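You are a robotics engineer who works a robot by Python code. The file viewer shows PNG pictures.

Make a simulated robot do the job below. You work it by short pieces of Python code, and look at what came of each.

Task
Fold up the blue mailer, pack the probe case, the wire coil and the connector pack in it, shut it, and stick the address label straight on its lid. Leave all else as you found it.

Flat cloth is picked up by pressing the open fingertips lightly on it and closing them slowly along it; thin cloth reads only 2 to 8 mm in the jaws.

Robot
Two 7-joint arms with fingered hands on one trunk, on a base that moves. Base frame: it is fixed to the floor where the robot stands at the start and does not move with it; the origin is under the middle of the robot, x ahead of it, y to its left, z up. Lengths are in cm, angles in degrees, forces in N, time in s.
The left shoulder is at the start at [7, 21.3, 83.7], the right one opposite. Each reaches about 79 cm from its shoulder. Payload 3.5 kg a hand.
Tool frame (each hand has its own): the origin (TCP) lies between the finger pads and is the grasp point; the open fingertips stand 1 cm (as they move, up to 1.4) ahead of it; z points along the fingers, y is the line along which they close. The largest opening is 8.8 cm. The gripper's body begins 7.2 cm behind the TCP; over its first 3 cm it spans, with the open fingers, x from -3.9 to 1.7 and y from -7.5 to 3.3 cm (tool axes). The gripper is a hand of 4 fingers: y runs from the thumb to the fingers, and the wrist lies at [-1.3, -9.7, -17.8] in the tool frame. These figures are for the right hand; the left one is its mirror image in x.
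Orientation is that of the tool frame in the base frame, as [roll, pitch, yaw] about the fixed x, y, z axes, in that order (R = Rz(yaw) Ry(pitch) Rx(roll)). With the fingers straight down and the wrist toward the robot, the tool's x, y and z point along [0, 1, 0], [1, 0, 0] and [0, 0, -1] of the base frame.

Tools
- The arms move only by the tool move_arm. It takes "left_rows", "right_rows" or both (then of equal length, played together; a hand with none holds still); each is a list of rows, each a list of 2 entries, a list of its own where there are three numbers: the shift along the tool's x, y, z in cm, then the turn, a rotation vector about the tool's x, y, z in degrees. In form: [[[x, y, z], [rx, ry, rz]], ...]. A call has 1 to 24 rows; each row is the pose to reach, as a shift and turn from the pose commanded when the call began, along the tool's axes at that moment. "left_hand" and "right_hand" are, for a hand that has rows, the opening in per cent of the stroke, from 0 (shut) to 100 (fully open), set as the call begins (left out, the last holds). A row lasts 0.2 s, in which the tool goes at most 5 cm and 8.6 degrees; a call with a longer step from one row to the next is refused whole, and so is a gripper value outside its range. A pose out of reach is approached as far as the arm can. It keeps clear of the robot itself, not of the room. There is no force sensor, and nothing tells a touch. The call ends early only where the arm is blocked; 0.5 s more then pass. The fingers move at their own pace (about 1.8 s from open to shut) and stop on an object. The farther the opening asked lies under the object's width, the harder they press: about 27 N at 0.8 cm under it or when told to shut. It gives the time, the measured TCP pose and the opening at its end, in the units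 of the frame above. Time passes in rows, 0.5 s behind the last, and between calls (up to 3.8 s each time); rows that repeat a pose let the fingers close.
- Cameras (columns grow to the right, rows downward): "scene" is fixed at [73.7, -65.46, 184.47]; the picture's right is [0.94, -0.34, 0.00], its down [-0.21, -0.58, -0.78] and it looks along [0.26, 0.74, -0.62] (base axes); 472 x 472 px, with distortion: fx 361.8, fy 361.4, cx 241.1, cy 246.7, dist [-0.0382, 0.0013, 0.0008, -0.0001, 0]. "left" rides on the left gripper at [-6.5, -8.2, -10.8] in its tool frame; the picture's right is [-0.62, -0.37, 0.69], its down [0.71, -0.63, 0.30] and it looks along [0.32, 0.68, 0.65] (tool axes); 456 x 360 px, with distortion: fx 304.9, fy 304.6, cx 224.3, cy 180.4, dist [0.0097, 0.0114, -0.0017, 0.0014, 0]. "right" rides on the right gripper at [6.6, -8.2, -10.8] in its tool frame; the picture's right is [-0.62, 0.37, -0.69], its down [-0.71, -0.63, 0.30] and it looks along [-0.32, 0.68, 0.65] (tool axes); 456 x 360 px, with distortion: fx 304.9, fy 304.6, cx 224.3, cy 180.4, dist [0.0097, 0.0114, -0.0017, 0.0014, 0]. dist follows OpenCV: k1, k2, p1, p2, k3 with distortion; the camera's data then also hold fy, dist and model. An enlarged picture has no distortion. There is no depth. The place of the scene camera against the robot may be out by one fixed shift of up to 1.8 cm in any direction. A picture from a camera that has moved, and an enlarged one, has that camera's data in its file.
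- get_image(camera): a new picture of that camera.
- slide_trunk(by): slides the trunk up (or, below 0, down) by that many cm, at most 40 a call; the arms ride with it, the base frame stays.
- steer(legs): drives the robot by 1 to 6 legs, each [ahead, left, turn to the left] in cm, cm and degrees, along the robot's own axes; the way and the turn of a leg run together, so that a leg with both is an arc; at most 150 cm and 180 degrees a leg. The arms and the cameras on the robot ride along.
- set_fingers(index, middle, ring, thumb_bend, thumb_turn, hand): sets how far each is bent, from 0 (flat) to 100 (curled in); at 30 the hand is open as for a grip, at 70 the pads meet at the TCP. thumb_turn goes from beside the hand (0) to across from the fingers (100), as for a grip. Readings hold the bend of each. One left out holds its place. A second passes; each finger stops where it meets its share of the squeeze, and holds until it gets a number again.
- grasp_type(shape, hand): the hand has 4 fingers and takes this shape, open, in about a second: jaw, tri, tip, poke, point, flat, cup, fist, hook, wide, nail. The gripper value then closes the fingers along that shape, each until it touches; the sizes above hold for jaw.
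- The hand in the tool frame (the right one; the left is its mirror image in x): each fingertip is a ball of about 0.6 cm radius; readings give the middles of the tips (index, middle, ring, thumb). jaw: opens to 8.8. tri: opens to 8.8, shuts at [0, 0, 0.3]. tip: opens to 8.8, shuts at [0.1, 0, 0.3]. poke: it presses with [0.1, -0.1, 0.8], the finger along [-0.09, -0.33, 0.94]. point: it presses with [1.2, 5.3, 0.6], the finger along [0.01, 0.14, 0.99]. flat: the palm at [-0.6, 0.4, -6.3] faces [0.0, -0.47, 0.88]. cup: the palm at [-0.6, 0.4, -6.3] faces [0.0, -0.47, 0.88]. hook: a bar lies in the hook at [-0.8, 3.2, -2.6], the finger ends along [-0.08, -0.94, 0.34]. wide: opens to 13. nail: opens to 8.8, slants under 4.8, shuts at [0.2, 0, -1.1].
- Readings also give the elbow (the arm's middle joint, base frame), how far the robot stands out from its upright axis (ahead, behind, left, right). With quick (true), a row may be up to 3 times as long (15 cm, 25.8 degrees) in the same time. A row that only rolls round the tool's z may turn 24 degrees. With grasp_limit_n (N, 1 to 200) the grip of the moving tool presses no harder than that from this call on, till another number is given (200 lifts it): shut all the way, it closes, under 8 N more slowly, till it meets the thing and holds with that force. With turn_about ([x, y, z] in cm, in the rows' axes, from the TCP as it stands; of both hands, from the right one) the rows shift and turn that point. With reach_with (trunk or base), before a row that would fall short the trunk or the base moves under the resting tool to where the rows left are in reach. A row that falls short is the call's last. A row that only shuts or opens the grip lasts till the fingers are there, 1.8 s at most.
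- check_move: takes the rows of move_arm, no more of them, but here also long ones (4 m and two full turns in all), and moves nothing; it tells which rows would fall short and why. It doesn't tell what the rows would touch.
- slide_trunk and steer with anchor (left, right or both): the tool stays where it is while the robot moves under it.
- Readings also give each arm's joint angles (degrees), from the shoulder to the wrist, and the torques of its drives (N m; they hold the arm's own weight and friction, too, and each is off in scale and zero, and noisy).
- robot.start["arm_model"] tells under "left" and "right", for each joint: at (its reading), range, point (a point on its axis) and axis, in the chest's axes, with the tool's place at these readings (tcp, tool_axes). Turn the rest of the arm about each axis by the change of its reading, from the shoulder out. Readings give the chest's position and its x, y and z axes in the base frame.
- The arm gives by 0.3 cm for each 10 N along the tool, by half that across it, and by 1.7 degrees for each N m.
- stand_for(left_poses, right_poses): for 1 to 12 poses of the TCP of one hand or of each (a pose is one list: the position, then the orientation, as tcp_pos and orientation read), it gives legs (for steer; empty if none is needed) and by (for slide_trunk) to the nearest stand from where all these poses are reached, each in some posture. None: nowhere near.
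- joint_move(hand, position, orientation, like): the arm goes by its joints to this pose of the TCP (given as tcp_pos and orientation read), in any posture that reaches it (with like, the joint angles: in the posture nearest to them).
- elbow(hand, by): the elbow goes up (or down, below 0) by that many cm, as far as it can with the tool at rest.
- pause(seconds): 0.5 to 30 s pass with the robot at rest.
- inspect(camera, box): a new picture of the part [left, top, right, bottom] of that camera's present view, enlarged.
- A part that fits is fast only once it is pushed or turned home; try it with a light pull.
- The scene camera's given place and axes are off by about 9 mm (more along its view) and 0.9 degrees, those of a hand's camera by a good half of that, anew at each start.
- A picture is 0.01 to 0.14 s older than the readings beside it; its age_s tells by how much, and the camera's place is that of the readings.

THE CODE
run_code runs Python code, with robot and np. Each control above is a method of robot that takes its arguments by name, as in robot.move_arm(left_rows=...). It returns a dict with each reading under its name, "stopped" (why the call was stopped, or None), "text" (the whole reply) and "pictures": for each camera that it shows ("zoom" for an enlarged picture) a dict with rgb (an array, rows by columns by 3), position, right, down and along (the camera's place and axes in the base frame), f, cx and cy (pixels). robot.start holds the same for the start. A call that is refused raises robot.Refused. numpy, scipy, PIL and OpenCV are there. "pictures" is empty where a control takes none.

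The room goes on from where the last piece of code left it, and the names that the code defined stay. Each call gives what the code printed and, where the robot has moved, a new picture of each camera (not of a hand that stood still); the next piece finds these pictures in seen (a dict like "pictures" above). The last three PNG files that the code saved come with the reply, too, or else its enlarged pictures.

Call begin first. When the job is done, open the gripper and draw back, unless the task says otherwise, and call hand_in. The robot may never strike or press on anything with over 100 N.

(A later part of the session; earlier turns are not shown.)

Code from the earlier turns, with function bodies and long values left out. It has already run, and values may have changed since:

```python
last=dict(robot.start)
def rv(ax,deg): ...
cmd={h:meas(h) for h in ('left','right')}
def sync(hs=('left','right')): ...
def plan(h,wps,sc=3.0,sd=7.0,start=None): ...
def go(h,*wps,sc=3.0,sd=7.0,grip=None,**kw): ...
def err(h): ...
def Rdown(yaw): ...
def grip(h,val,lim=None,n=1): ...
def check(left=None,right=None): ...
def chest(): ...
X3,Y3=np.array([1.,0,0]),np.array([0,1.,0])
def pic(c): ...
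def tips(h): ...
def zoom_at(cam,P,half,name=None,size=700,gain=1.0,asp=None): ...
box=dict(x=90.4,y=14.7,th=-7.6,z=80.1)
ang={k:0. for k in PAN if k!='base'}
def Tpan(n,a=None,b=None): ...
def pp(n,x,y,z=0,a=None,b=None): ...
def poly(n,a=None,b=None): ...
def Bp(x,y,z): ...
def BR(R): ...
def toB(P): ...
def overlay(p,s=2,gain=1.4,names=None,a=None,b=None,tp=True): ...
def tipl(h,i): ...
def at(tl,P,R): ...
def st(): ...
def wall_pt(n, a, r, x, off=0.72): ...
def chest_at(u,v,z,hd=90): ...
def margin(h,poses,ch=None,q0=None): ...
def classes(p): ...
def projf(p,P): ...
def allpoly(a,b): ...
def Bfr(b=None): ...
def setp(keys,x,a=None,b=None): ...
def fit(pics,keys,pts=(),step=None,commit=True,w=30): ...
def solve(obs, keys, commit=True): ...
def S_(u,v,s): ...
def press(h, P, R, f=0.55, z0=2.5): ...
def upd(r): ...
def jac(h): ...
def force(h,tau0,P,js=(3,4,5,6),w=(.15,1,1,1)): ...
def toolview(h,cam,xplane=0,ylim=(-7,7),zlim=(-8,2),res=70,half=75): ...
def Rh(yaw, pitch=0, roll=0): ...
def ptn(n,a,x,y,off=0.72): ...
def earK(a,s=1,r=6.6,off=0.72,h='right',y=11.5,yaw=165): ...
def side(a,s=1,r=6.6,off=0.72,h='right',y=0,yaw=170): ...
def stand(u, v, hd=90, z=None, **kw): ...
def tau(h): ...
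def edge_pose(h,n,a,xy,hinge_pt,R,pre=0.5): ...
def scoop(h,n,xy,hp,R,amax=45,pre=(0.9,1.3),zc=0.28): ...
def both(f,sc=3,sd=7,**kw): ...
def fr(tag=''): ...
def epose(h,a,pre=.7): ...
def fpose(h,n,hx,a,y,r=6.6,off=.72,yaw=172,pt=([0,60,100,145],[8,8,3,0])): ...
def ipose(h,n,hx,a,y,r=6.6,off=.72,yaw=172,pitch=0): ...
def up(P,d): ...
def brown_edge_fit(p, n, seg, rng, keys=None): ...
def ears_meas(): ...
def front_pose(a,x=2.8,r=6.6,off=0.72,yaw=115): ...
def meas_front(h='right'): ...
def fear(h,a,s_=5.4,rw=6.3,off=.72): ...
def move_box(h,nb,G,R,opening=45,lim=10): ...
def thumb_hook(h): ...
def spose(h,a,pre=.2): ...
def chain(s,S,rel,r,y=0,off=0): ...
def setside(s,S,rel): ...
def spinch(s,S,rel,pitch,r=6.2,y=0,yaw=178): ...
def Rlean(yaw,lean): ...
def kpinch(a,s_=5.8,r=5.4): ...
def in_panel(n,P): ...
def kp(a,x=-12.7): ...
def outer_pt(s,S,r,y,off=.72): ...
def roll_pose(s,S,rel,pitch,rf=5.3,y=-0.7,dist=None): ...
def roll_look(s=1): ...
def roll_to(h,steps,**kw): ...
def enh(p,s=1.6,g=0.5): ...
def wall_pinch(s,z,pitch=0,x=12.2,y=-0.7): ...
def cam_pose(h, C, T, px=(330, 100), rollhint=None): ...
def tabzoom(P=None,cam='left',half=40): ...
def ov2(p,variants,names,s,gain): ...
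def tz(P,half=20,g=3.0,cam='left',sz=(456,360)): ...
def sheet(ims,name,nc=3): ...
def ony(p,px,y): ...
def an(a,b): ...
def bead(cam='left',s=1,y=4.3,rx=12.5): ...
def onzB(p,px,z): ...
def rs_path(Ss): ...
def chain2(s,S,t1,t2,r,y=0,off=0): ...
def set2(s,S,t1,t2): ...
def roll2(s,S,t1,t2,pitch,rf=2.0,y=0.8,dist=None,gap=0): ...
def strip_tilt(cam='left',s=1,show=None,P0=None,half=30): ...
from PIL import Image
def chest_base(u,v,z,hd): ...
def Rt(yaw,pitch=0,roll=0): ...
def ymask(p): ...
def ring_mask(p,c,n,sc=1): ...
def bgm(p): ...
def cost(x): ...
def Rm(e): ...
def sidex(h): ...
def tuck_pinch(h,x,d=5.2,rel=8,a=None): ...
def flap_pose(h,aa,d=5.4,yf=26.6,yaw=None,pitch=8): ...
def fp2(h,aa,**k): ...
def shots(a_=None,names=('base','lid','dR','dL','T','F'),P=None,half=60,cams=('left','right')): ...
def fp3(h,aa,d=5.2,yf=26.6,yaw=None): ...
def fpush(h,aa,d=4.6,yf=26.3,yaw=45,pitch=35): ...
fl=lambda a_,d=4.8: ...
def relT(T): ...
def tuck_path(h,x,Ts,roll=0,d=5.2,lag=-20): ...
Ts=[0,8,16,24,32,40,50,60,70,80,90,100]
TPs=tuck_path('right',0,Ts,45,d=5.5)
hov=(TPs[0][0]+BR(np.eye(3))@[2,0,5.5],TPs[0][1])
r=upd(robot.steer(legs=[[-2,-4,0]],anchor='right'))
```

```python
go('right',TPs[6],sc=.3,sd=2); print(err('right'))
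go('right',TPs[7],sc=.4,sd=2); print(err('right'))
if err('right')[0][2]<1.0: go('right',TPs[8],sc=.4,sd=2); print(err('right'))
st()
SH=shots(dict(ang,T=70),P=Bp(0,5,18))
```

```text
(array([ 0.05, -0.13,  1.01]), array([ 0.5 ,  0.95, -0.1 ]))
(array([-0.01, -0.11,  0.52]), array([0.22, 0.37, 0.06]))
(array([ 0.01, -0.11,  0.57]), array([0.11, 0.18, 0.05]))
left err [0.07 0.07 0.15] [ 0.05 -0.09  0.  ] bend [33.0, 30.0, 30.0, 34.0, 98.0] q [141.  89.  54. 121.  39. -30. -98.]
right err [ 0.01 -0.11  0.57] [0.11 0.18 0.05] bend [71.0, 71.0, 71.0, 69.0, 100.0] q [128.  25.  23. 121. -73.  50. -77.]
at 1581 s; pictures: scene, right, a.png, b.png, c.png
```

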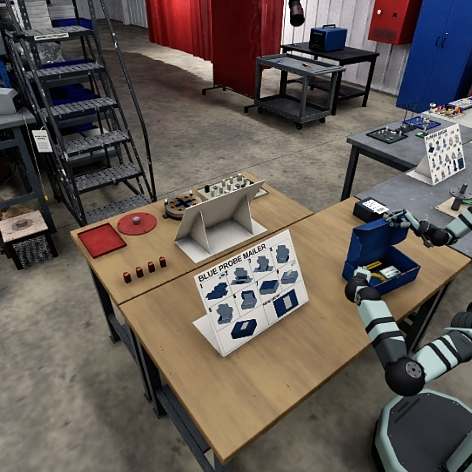

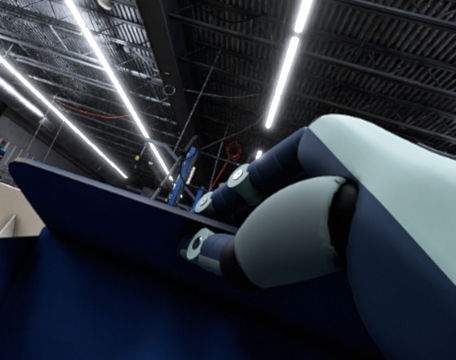

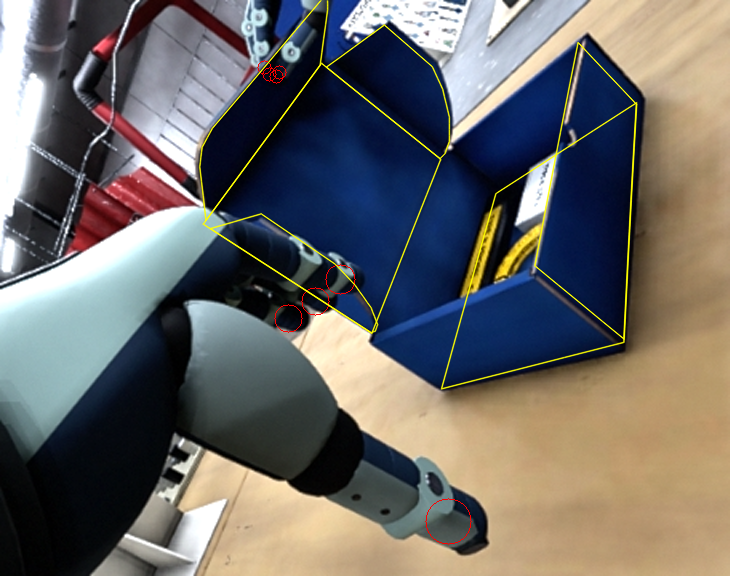

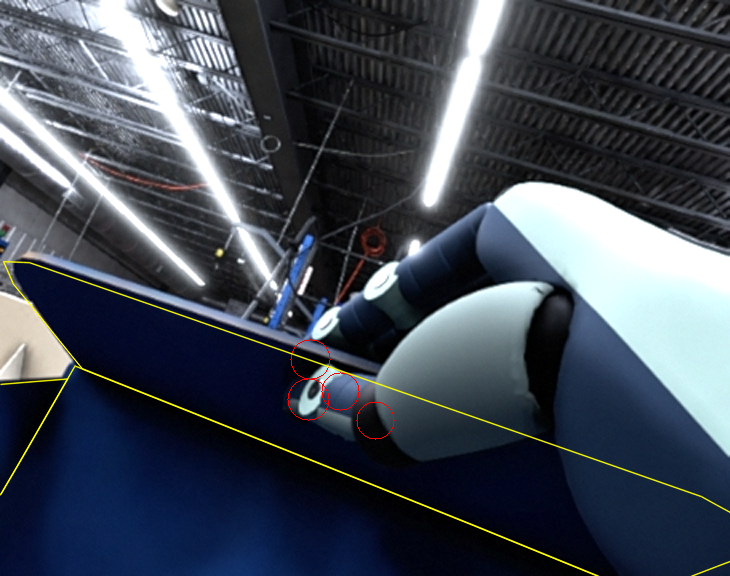

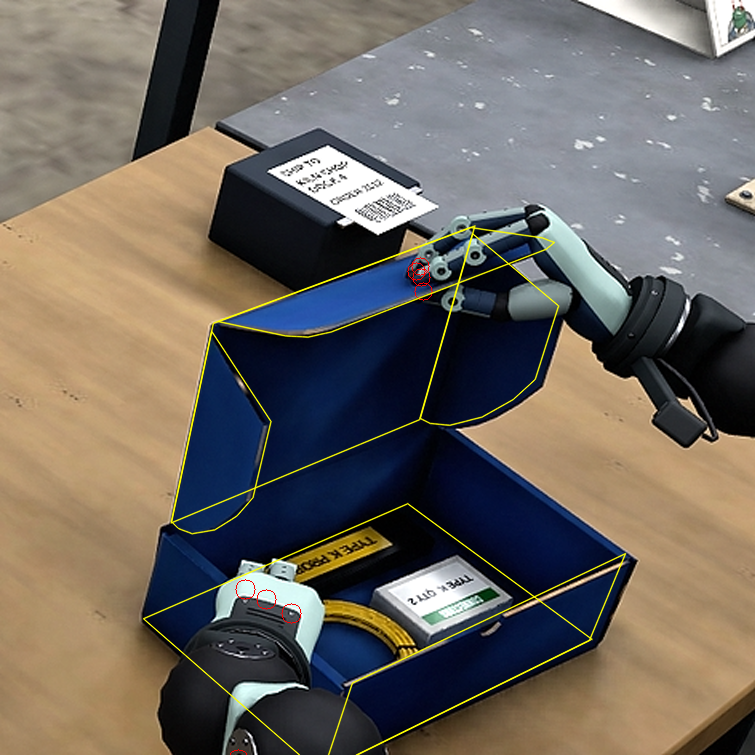

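```python
TP2=tuck_path('right',0,[80,90,98,106],45,d=5.5)
go('right',*TP2,sc=.5,sd=2.5)
st()
SH=shots(dict(ang,T=102),P=Bp(0,5,18))
```

```text
left err [-0.02  0.01 -0.07] [0.09 0.05 0.  ] bend [33.0, 30.0, 30.0, 34.0, 98.0] q [144.  89.  51. 121.  39. -30. -98.]
right err [ 0.05 -0.1   0.6 ] [0.52 0.8  0.23] bend [71.0, 70.0, 69.0, 68.0, 100.0] q [  94.   32.   45.  109.  -86.   22. -115.]
at 1583 s; pictures: scene, right, a.png, b.png, c.png
```

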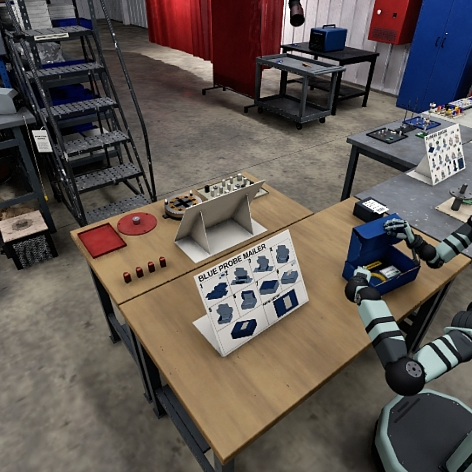

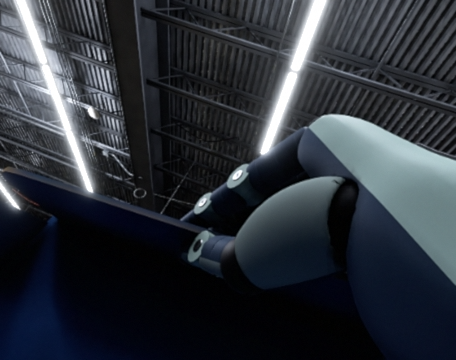

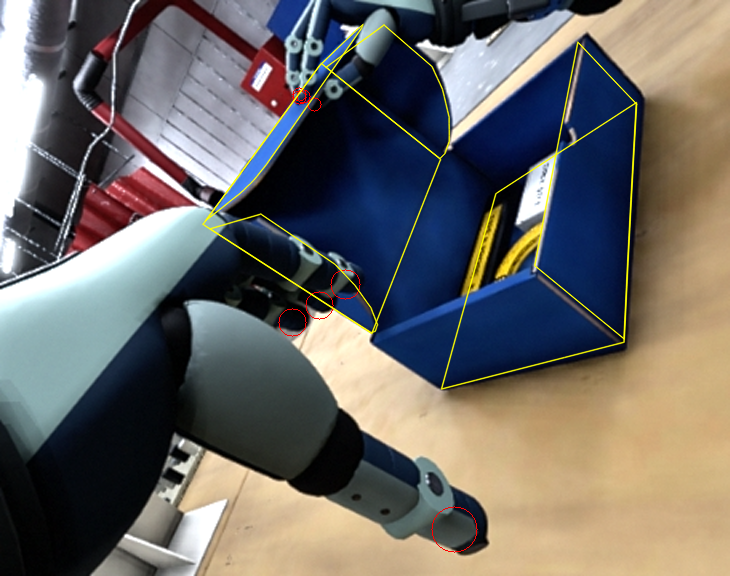

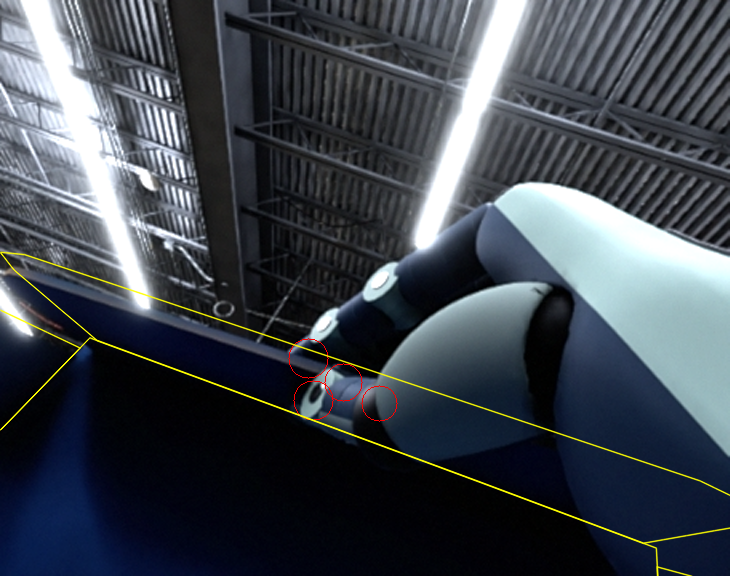

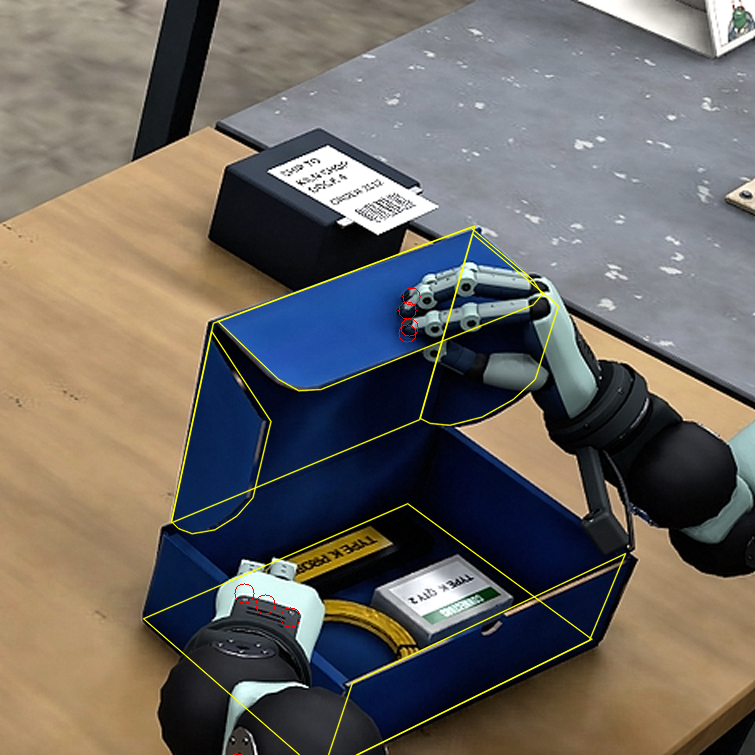

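```python
go('right',*tuck_path('right',0,[98,90,82,76],45,d=5.5),sc=.8,sd=4)
grip('right',55,None,n=5)
Bm=BR(np.eye(3)); P0=cmd['right'][0]
go('right',(P0+Bm@[2,-6,1.5],None),sc=1.5)
go('right',(Bp(16,-9,24),Rh(130,40)),(Bp(27,-8,18),Rh(150,25)),sc=2.5,grip=100)
go('left',(Bp(-27,-8,18),Rh(30,25)))
st()
SH=shots(dict(ang,T=75),P=Bp(0,5,15))
```

```text
right width 4.93 bend [47.0, 48.0, 48.0, 48.0, 100.0]
left err [0.1  0.15 0.08] [ 0.05  0.13 -0.28] bend [33.0, 30.0, 30.0, 34.0, 98.0] q [ 140.   80.   52.  108.   36.  -41. -102.]
right err [ 0.09  0.05 -0.11] [ 0.04  0.22 -0.18] bend [32.0, 30.0, 30.0, 37.0, 98.0] q [152. 101.  58. 123.  56. -30. -99.]
at 1594 s; pictures: scene, right, left, a.png, b.png, c.png
```

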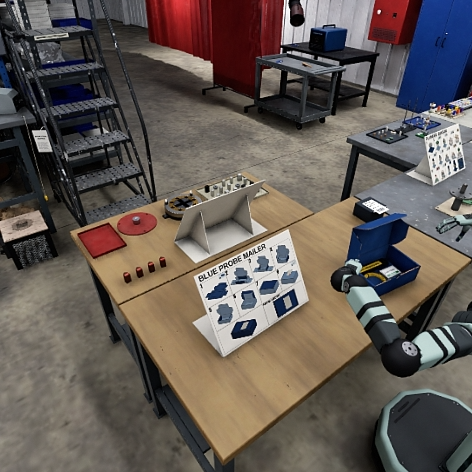

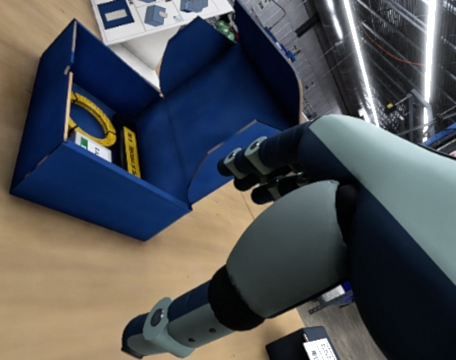

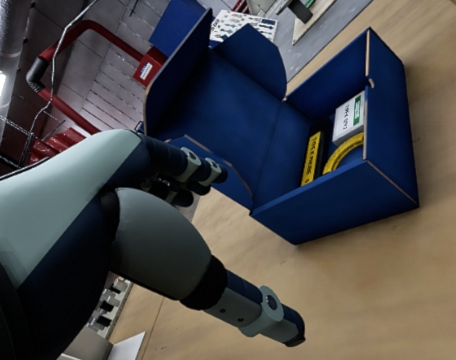

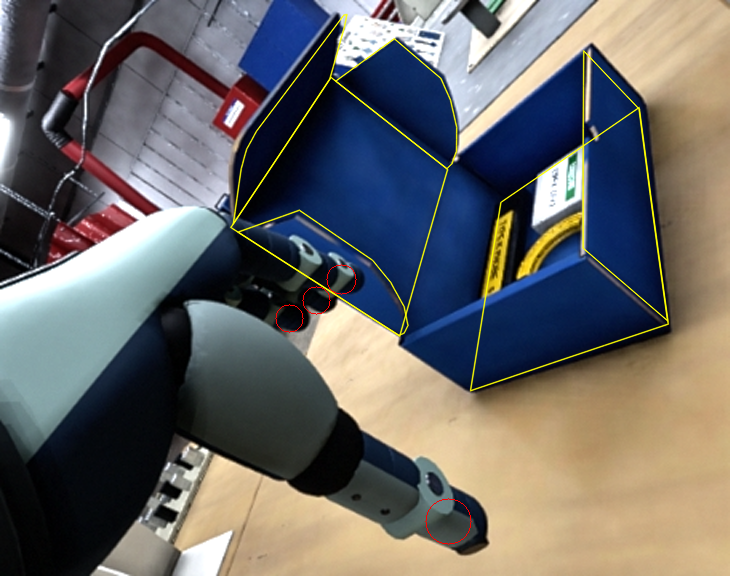

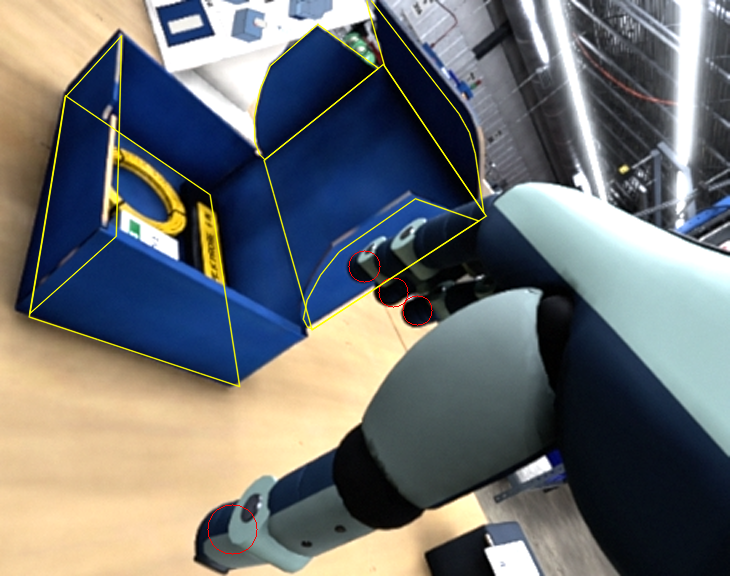

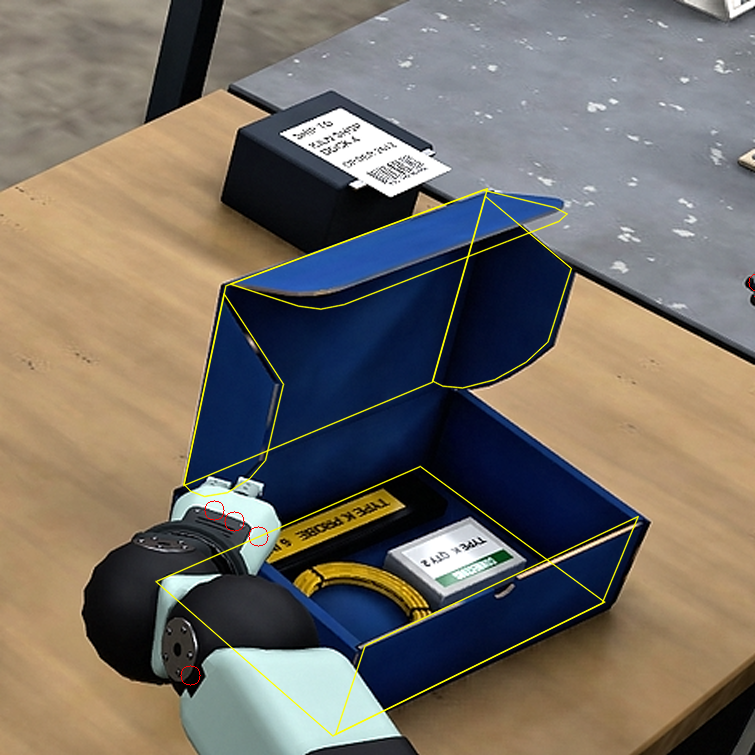

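```python
pS,pR,pL=SH['scene'],SH['right'],SH['left']; k=1.6
obs=[(pL,'base',(-12.85,-8.25),S_(669,331,k)),(pL,'base',(-12.85,8.25),S_(471,392,k)),(pL,'base',(12.85,-8.25),S_(646,106,k)),(pL,'F',(-12.6,-16.1),S_(584,255,k)),(pL,'F',(12.6,-16.1),S_(589,45,k)),(pL,'dR',(18.7,29.1),S_(396,38,k)),(pL,'dL',(-18.7,29.1),S_(298,215,k)),
(pR,'base',(12.85,-8.25),S_(17,308,k)),(pR,'base',(12.85,8.25),S_(230,385,k)),(pR,'base',(-12.85,-8.25),S_(63,92,k)),(pR,'F',(12.6,-16.1),S_(107,224,k)),(pR,'F',(-12.6,-16.1),S_(118,32,k)),(pR,'dR',(18.7,29.1),S_(411,193,k)),(pR,'dL',(-18.7,29.1),S_(317,27,k)),
(pS,'dL',(-18.7,29.1),S_(276,383,k)),(pS,'lid',(-11.8,32.1),S_(223,287,k)),(pS,'dR',(18.7,29.1),S_(575,270,k)),(pS,'lid',(11.8,32.1),S_(490,190,k)),
(pS,'T',((-9.5,39.5),(9.5,39.5)),S_(420,259,k)),(pL,'T',((-9.5,39.5),(9.5,39.5)),S_(285,76,k)),(pR,'T',((-9.5,39.5),(9.5,39.5)),S_(440,66,k))]
solve(obs,['x','y','th','F','K','lid','dR','dL','T'])
for L in (0,20,40,55,60,65,70,75,85,94):
    for T in (92,100):
        a_=dict(ang,lid=L,T=T); print(L,T,np.round(toB(pp('T',0,39.5,0,a_))[1:],2),np.round(toB(pp('T',0,32.1,0,a_))[1:],2),end=' | ')
    print()
print(toB(pp('F',0,-16.1,0)))
```

```text
{'x': 94.2, 'y': 19.9, 'th': -7.8, 'F': 90.7, 'K': 83.0, 'lid': 4.8, 'dR': 78.8, 'dL': 80.8, 'T': 67.3} res [ 0.7 -1.1 -0.2 -0.6  0.1 -0.7 -0.3 -1.3  0.5  1.4  0.1 -0.9 -0.9 -0.1  0.4 -1.3  1.9 -1.3  0.9 -0.1 -1.3  0.2  1.5  0.3 -0.1  1.1  0.5 -1.1  0.6  0.4 -0.5
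 -1.5 -1.1  1.1 -0.1  0.7 -0.5  1.3 -0.6]
0 92 [ 3.8  24.32] [11.17 23.67] | 0 100 [ 3.78 23.29] [11.17 23.67] | 
20 92 [-1.53 21.47] [ 5.62 23.38] | 20 100 [-1.19 20.5 ] [ 5.62 23.38] | 
40 92 [-5.56 16.98] [ 0.51 21.22] | 40 100 [-4.91 16.17] [ 0.51 21.22] | 
55 92 [-7.43 12.84] [-2.67 18.51] | 55 100 [-6.6  12.23] [-2.67 18.51] | 
60 92 [-7.81 11.37] [-3.56 17.43] | 60 100 [-6.92 10.84] [-3.56 17.43] | 
65 92 [-8.06  9.87] [-4.35 16.28] | 65 100 [-7.13  9.42] [-4.35 16.28] | 
70 92 [-8.17  8.36] [-5.04 15.06] | 70 100 [-7.21  7.99] [-5.04 15.06] | 
75 92 [-8.15  6.84] [-5.62 13.8 ] | 75 100 [-7.16  6.56] [-5.62 13.8 ] | 
85 92 [-7.73  3.84] [-6.44 11.13] | 85 100 [-6.7   3.73] [-6.44 11.13] | 
94 92 [-6.9   1.24] [-6.77  8.64] | 94 100 [-5.87  1.29] [-6.77  8.64] | 
[-0.   -8.15  7.85]
at 1594 s; pictures: none, as the robot has not moved
```

```python
from scipy.optimize import brentq
def corner(h,x,L,T,D=7.2,d=5.0,pmin=-12,roll=0,K=None,gap=0.0):
    a_=dict(ang,lid=L,T=T); 
    if K is not None: a_['K']=K
    th=toB(pp('T',x,32.1+d,-0.72,a_)); Rl,tl=Tpan('lid',a_)
    def fing(p): return Bp(*(th+D*np.array([0,np.cos(np.radians(p)),np.sin(np.radians(p))])))
    f=lambda p: -((fing(p)-tl)@Rl)[2]-0.72-gap
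    lam=a_['K']+L-90
    p=max(brentq(f,lam-85,lam),pmin)
    R=BR(rv(X3,p)@rv(Y3,sidex(h)*roll)@Rdown(90))
    return at([0,-D/2,0.27],Bp(*th),R),p,((fing(p)-tl)@Rl)
LT=[(5,72),(5,85),(10,92),(20,93),(30,93),(40,93),(50,93),(60,96),(66,102),(72,102),(76,100)]
for L,T in LT:
    P,p,f=corner('left',3,L,T); print(L,T,round(p),np.round(toB(P[0]),1),np.round(f,1))
BS=at([0.5,0.6,0.3],Bp(10.3,10.2,5.5),Rh(175,45))
for roll in (0,20):
  for cu,cv_,cz,hd in ((92,-30,106,90),(98,-28,110,90),(102,-27,108,90),(100,-27,104,90),(104,-28,112,90)):
    ch=chest_at(cu,cv_,cz,hd)
    ms=margin('left',[corner('left',3,L,T,roll=roll)[0] for L,T in LT],ch=ch)
    print(roll,cu,cv_,cz,[round(m[0]) for m in ms],[round(m[0]) for m in margin('right',[BS],ch=ch)])
```

```text
5 72 -12 [ 3.   8.9 25.7] [ 3.  33.1 -2.6]
5 85 -12 [ 3.   8.5 24.6] [ 3.  32.  -2.2]
10 92 -12 [ 3.   6.9 23.6] [ 3.  30.8 -1.9]
20 93 -12 [ 3.   4.2 22.2] [ 3.  29.5 -1.5]
30 93 -12 [ 3.   1.7 20.5] [ 3.  28.4 -0.9]
40 93 -4 [ 3.  -0.4 18.9] [ 3.  28.2 -0.7]
50 93 6 [ 3.  -2.1 17. ] [ 3.  28.2 -0.7]
60 96 16 [ 3.  -3.4 14.8] [ 3.  28.  -0.7]
66 102 22 [ 3.  -3.6 13.2] [ 3.  27.4 -0.7]
72 102 28 [ 3.  -4.1 11.8] [ 3.  27.4 -0.7]
76 100 32 [ 3.  -4.5 10.9] [ 3.  27.6 -0.7]
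0 92 -30 106 [0, 1, 5, 11, 16, 21, 23, 19, 14, 6, 0] [48]
0 98 -28 110 [18, 19, 22, 26, 29, 28, 22, 12, 10, 1, -1] [48]
0 102 -27 108 [24, 26, 29, 28, 28, 27, 15, 5, 2, 0, -1] [49]
0 100 -27 104 [18, 20, 23, 25, 24, 24, 20, 9, 4, 0, -1] [51]
0 104 -28 112 [28, 30, 32, 31, 31, 27, 14, 5, 3, 0, -2] [48]
20 92 -30 106 [18, 20, 24, 29, 33, 34, 29, 19, 15, 13, 12] [48]
20 98 -28 110 [35, 36, 37, 36, 36, 28, 16, 8, 5, 4, 3] [48]
20 102 -27 108 [35, 35, 35, 34, 33, 24, 12, 2, 0, -1, -2] [49]
20 100 -27 104 [31, 32, 32, 31, 32, 29, 15, 4, 0, -1, -2] [51]
20 104 -28 112 [38, 38, 38, 36, 36, 24, 12, 4, 2, 1, 2] [48]
at 1594 s; pictures: none, as the robot has not moved
```

```python
CX=2
cn=lambda L,T,**k: corner('left',CX,L,T,roll=20,gap=0.3,**k)[0]
P1=cn(5,67); wps=[(Bp(-16,-2,30),Rh(60,10)),up(P1,4)]
print(check(left=plan('left',wps+[cn(L,T) for L,T in LT])))
go('left',*wps,grip=68)
go('left',up(P1,0.5),sc=1.2)
go('left',cn(5,78),cn(8,88),cn(12,93),sc=.5)
st(); print(toB(tips('left')))
SH=shots(dict(ang,lid=12,T=92),P=Bp(0,5,15))
```

```text
every row is in reach
left fingertips at the last pose, as now bent (base frame): [[169.2, 22.1, 93.8], [167.7, 22.4, 93.6], [166.3, 22.3, 93.6], [169.9, 14.3, 88.2]]
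left err [ 0.12 -0.04 -0.2 ] [-0.59  0.38 -0.45] bend [43.0, 43.0, 42.0, 42.0, 99.0] q [133.   4.  61.  69.  50. -32. -10.]
right err [ 0.31  0.1  -0.21] [ 0.04  0.22 -0.18] bend [31.0, 30.0, 30.0, 37.0, 98.0] q [152. 101.  58. 123.  56. -30. -99.]
[[ 2.66  9.76 22.05]
 [ 1.29  9.73 21.7 ]
 [-0.09  9.78 21.48]
 [ 2.13  2.69 23.63]]
at 1605 s; pictures: scene, left, a.png, b.png, c.png
```

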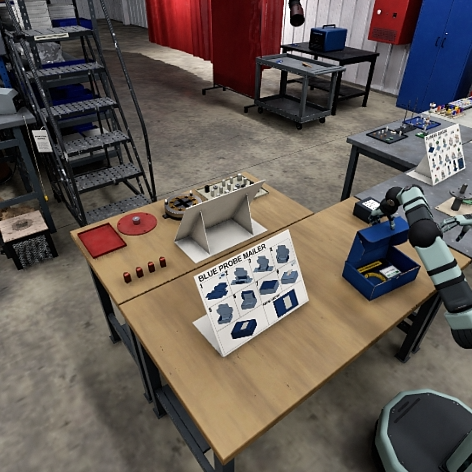

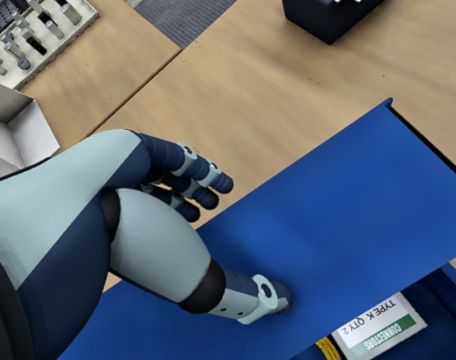

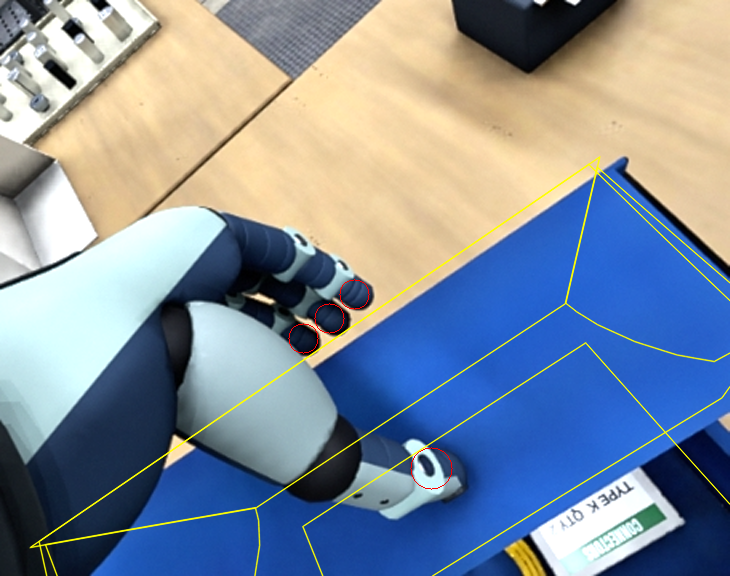

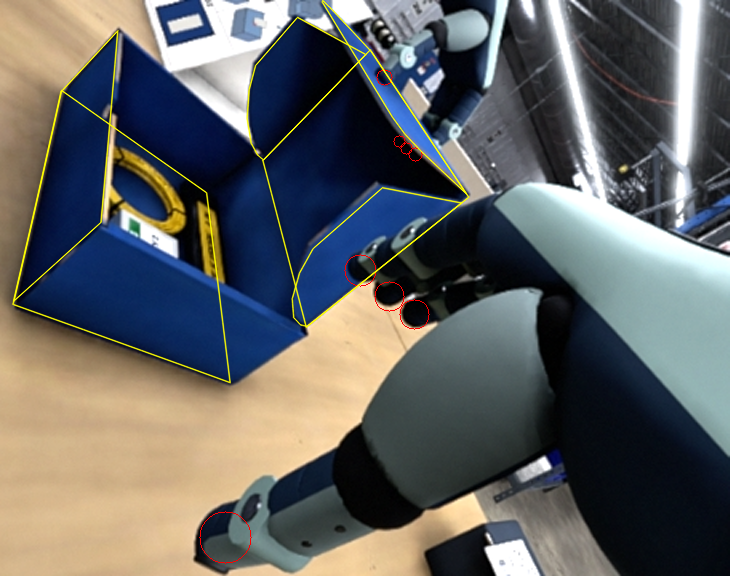

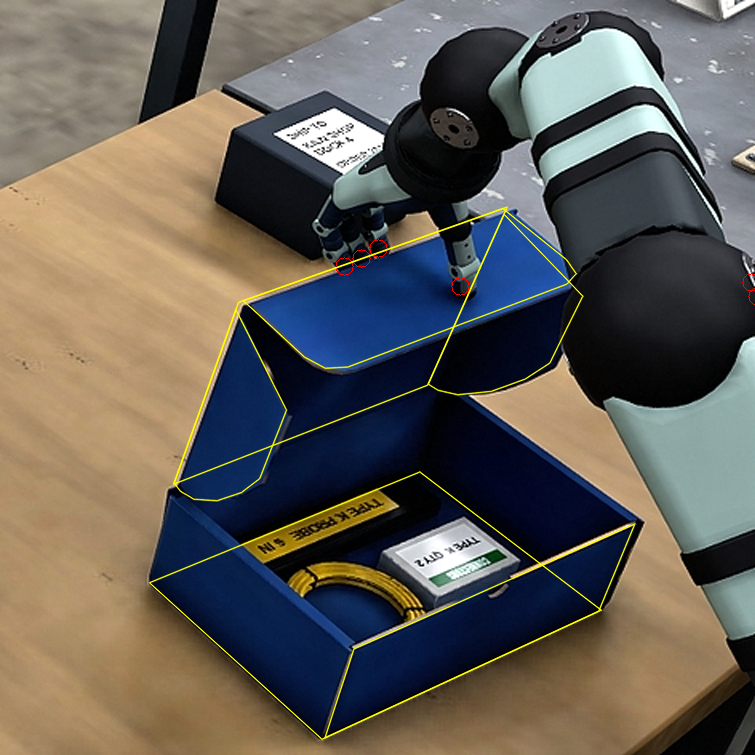

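```python
go('left',*[cn(L,93) for L in (17,22,27,32)],sc=.5,sd=2)
st(); print(toB(tips('left')))
SH=shots(dict(ang,lid=32,T=92),P=Bp(0,5,13),cams=('right',))
sheet([tz(Bp(12,6.5,9),35,2.5,'right',(560,442)),tz(Bp(-12,6.5,9),14,2.0,'scene',(560,442))],'a.png',2)
```

```text
left err [ 0.12 -0.02 -0.08] [-0.39  0.34 -0.1 ] bend [43.0, 42.0, 42.0, 44.0, 99.0] q [134.  14.  67.  93.  50. -16.  -1.]
right err [ 0.31  0.11 -0.2 ] [ 0.1   0.3  -0.18] bend [31.0, 30.0, 30.0, 37.0, 98.0] q [152. 101.  58. 123.  56. -30. -99.]
[[ 2.65  4.81 19.53]
 [ 1.27  4.8  19.18]
 [-0.11  4.86 18.97]
 [ 2.2  -2.24 20.55]]
at 1612 s; pictures: scene, left, b.png, c.png, a.png
```

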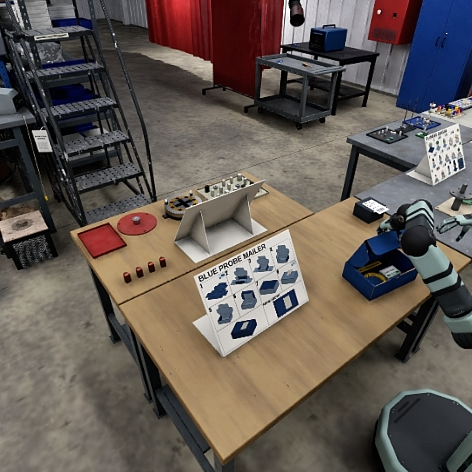

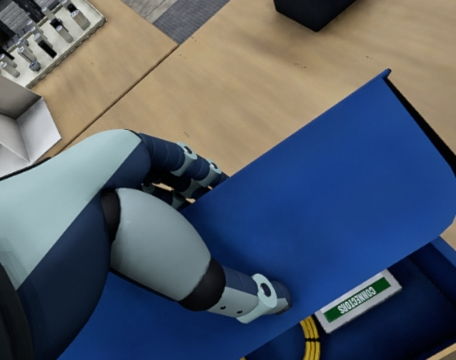

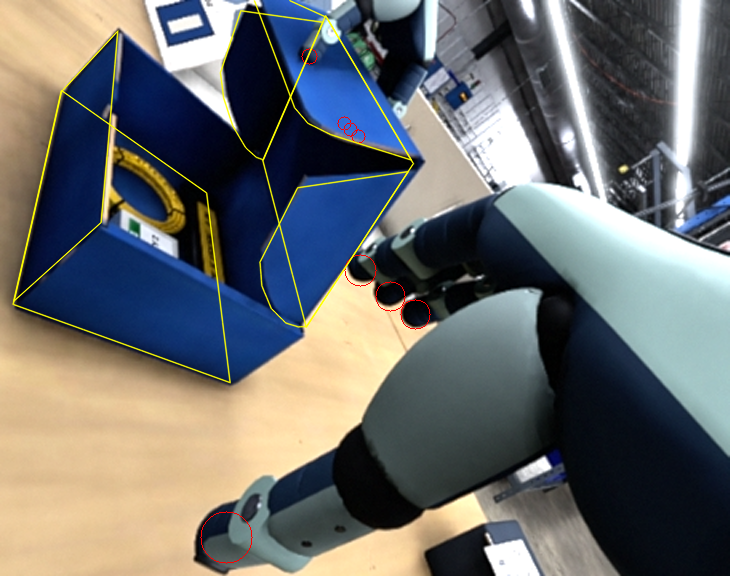

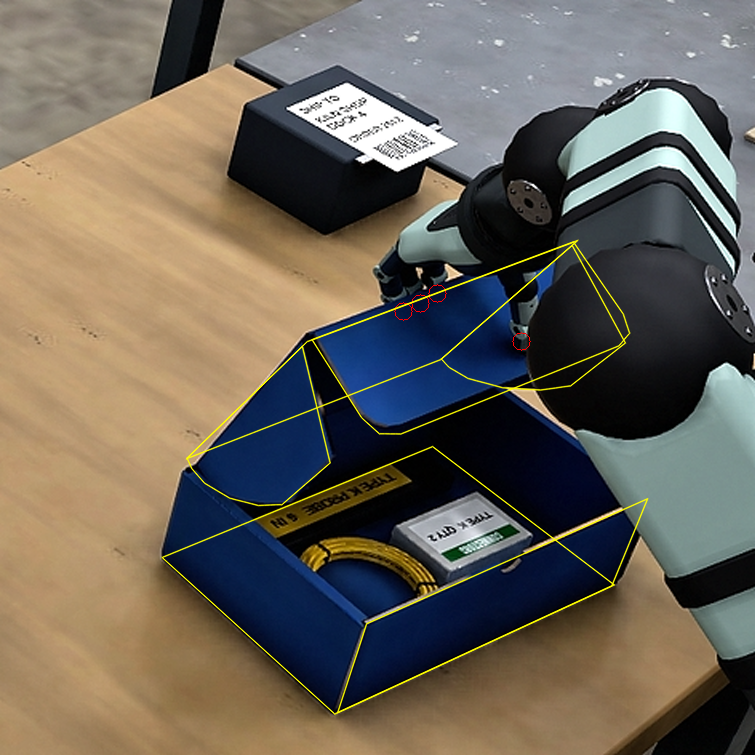

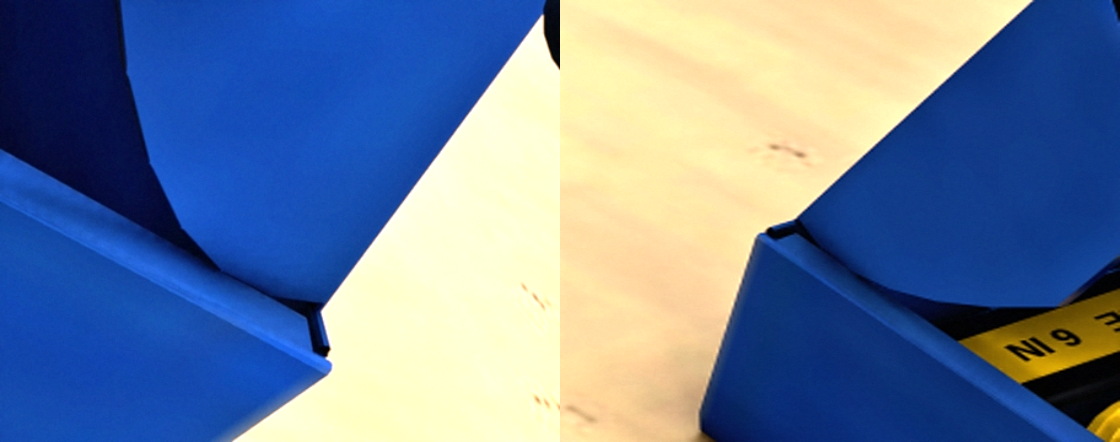

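```python
go('left',*[cn(L,93) for L in (36,40)],sc=.35,sd=1.5); print(err('left'))
i1=[tz(Bp(12,5,9),45,2.2,'right',(500,395)),tz(Bp(-12,5,9),18,1.8,'scene',(500,395))]
go('left',*[cn(L,93) for L in (44,48)],sc=.35,sd=1.5)
st(); print(toB(tips('left')))
SH=shots(dict(ang,lid=48,T=92,dR=86,dL=86),P=Bp(0,5,13),cams=('right',))
sheet(i1+[tz(Bp(12,5,9),45,2.2,'right',(500,395)),tz(Bp(-12,5,9),18,1.8,'scene',(500,395))],'a.png',2)
```

```text
(array([0.25, 0.17, 0.12]), array([ 0.37,  0.25, -0.13]))
left err [0.09 0.17 0.37] [ 0.3  -0.17  0.07] bend [43.0, 41.0, 41.0, 43.0, 99.0] q [136.  19.  66. 117.  47.  13.   8.]
right err [ 0.3   0.09 -0.2 ] [ 0.02  0.36 -0.08] bend [31.0, 30.0, 30.0, 37.0, 98.0] q [152. 101.  58. 123.  56. -30. -99.]
[[ 2.69  1.88 18.48]
 [ 1.21  2.06 18.02]
 [-0.21  2.26 17.83]
 [ 2.15 -5.37 17.31]]
at 1619 s; pictures: scene, left, b.png, c.png, a.png
```

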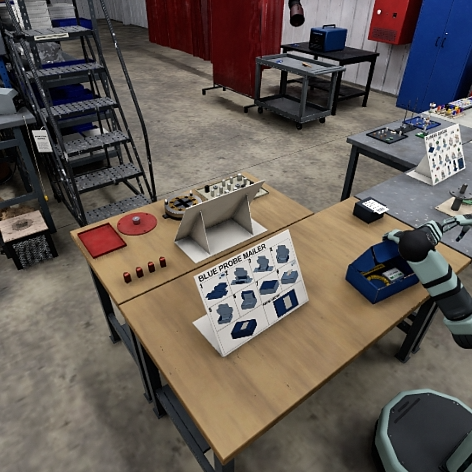

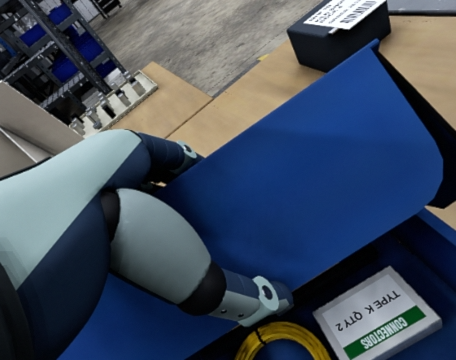

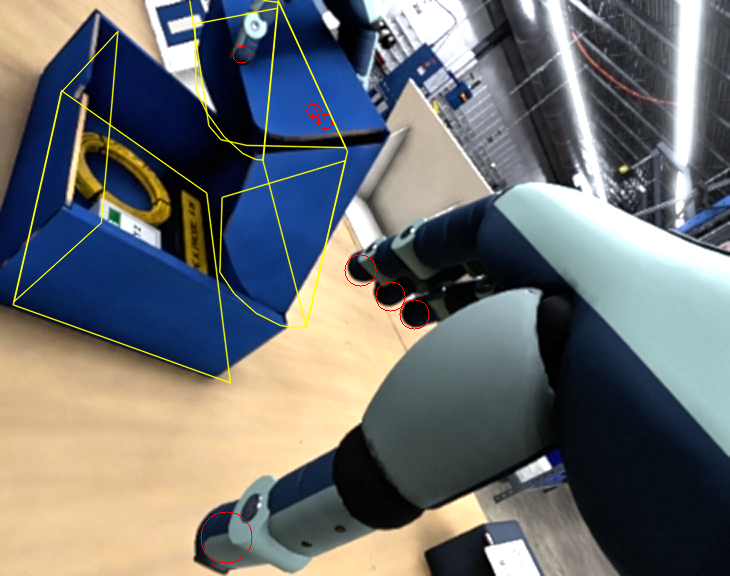

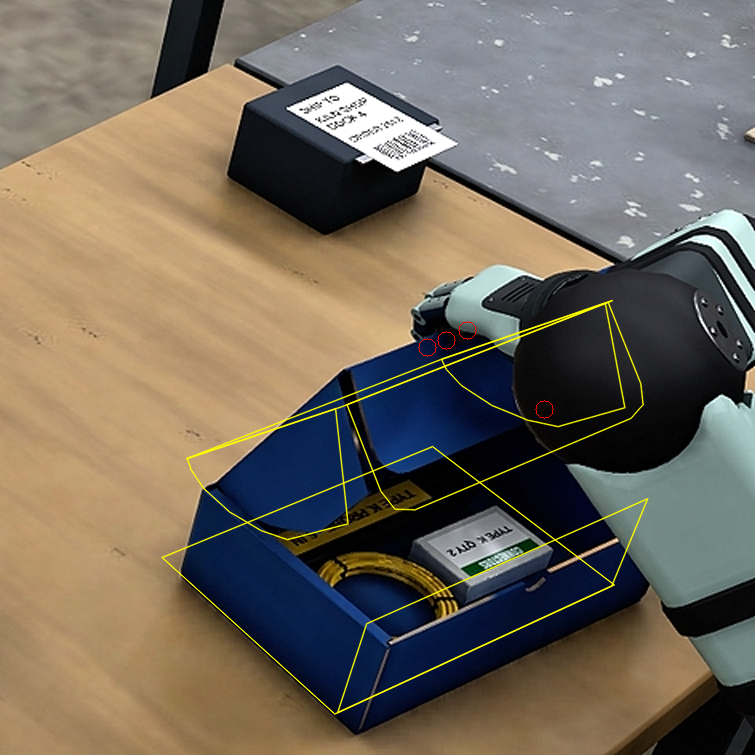

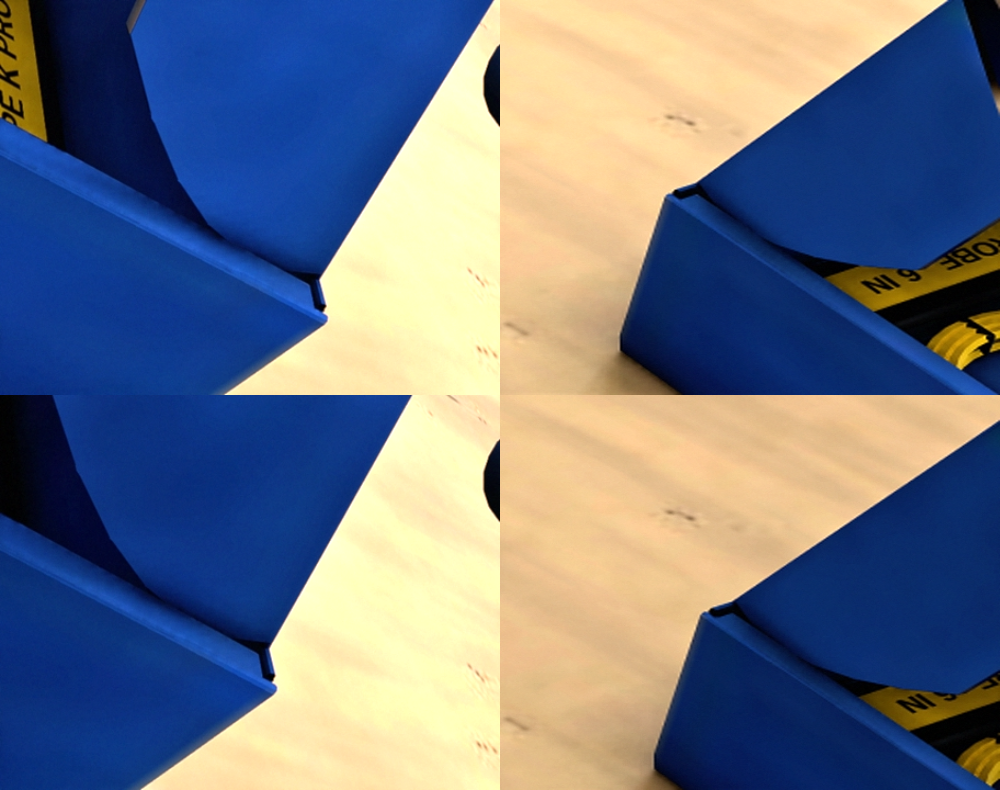

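```python
pS,pR=SH['scene'],SH['right']; k=1.6
obs=[(pR,'base',(12.85,8.25),S_(218,377,k)),(pR,'base',(-12.85,-8.25),S_(41,75,k)),(pR,'F',(12.6,-16.1),S_(68,206,k)),(pR,'F',(-12.6,-16.1),S_(95,11,k)),(pR,'lid',(11.8,32.1),S_(388,133,k)),(pR,'dR',(18.7,29.1),S_(255,155,k)),(pR,'dR',(18.7,23.2),S_(224,237,k)),
(pS,'base',(-12.85,8.25),S_(182,577,k)),(pS,'base',(-12.85,-8.25),S_(357,733,k)),(pS,'base',(12.85,-8.25),S_(647,597,k)),(pS,'F',(-12.6,-16.1),S_(390,643,k)),(pS,'lid',(-11.8,32.1),S_(342,369,k)),(pS,'dL',(-18.7,29.1),S_(367,493,k)),
(pS,'T',((-9.5,39.5),(9.5,39.5)),S_(470,455,k)),(pR,'T',((-9.5,39.5),(9.5,39.5)),S_(233,62,k))]
pL=pic('left'); obs+=[(pL,'T',((-9.5,39.5),(9.5,39.5)),(380,236)),(pL,'lid',(11.8,32.1),(377,42))]
solve(obs,['x','y','th','K','lid','dR','dL','T'])
Image.fromarray(overlay(pR,1.6,1.4,names=['base','lid','dR','dL','T','F'])).save('b.png')
zoom_at('right',Bp(12,6.8,8.3),22,'a.png',800,2.5)
```

```text
{'x': 94.2, 'y': 18.0, 'th': -7.9, 'K': 88.1, 'lid': 29.3, 'dR': 84.6, 'dL': 81.4, 'T': 112.6} res [-3.7  1.3 -1.3  0.9 -2.4  0.2  0.7  1.7 -2.6  1.3 -2.9  0.3 -2.4  1.4  0.7 -3.1  1.  -1.1 -4.8  2.1  1.  -1.3  3.   1.4  0.2  0.9  1.7 -1.5 -0.7 -4.5 -3.4]
at 1622 s; pictures: b.png, a.png
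```

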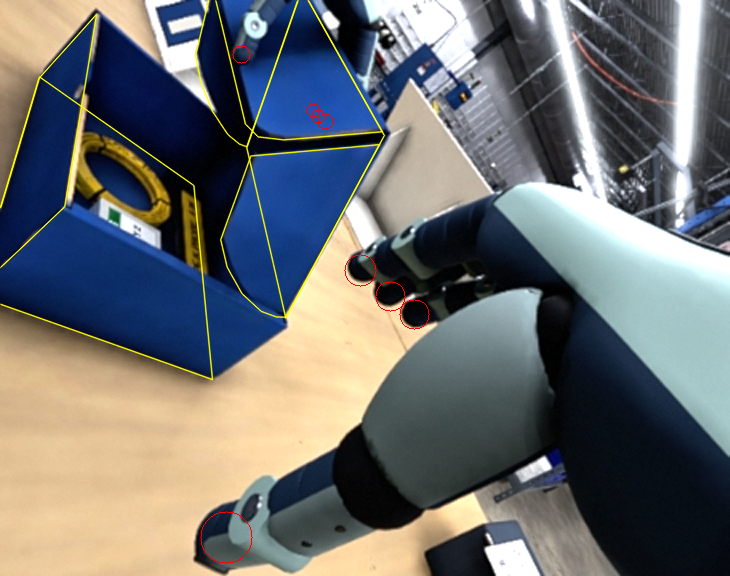

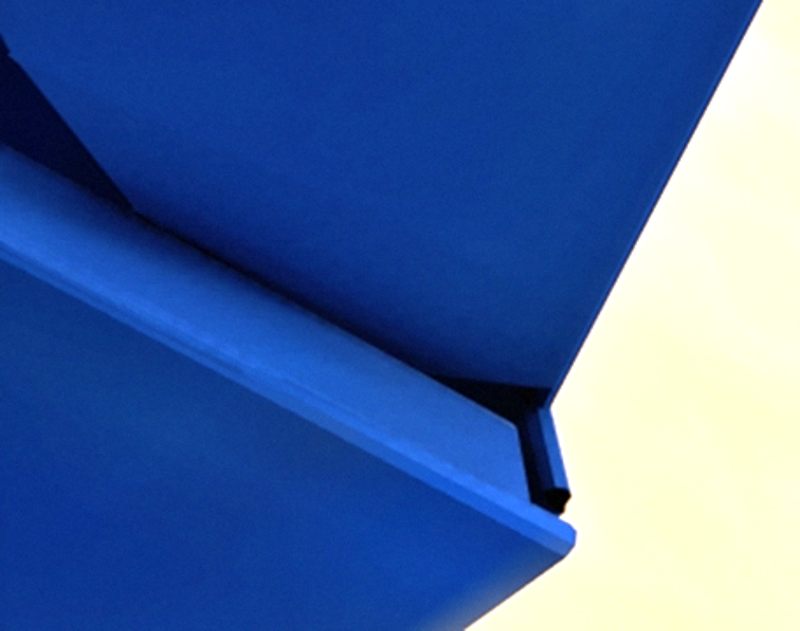

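```python
go('left',cn(30,95),cn(28,78),sc=.8,sd=3)
st()
SH=shots(dict(ang,T=78),P=Bp(0,5,13),cams=('right',))
zoom_at('scene',Bp(-12,6.5,8.5),9,'a.png',800,2.2)
```

```text
left err [0.09 0.17 0.02] [-0.14  0.04 -0.14] bend [43.0, 43.0, 42.0, 44.0, 99.0] q [137.  16.  68.  98.  51. -18.   3.]
right err [ 0.31  0.13 -0.22] [-0.04  0.28 -0.08] bend [31.0, 30.0, 30.0, 37.0, 98.0] q [152. 101.  58. 123.  56. -30. -99.]
at 1628 s; pictures: scene, left, b.png, c.png, a.png
```

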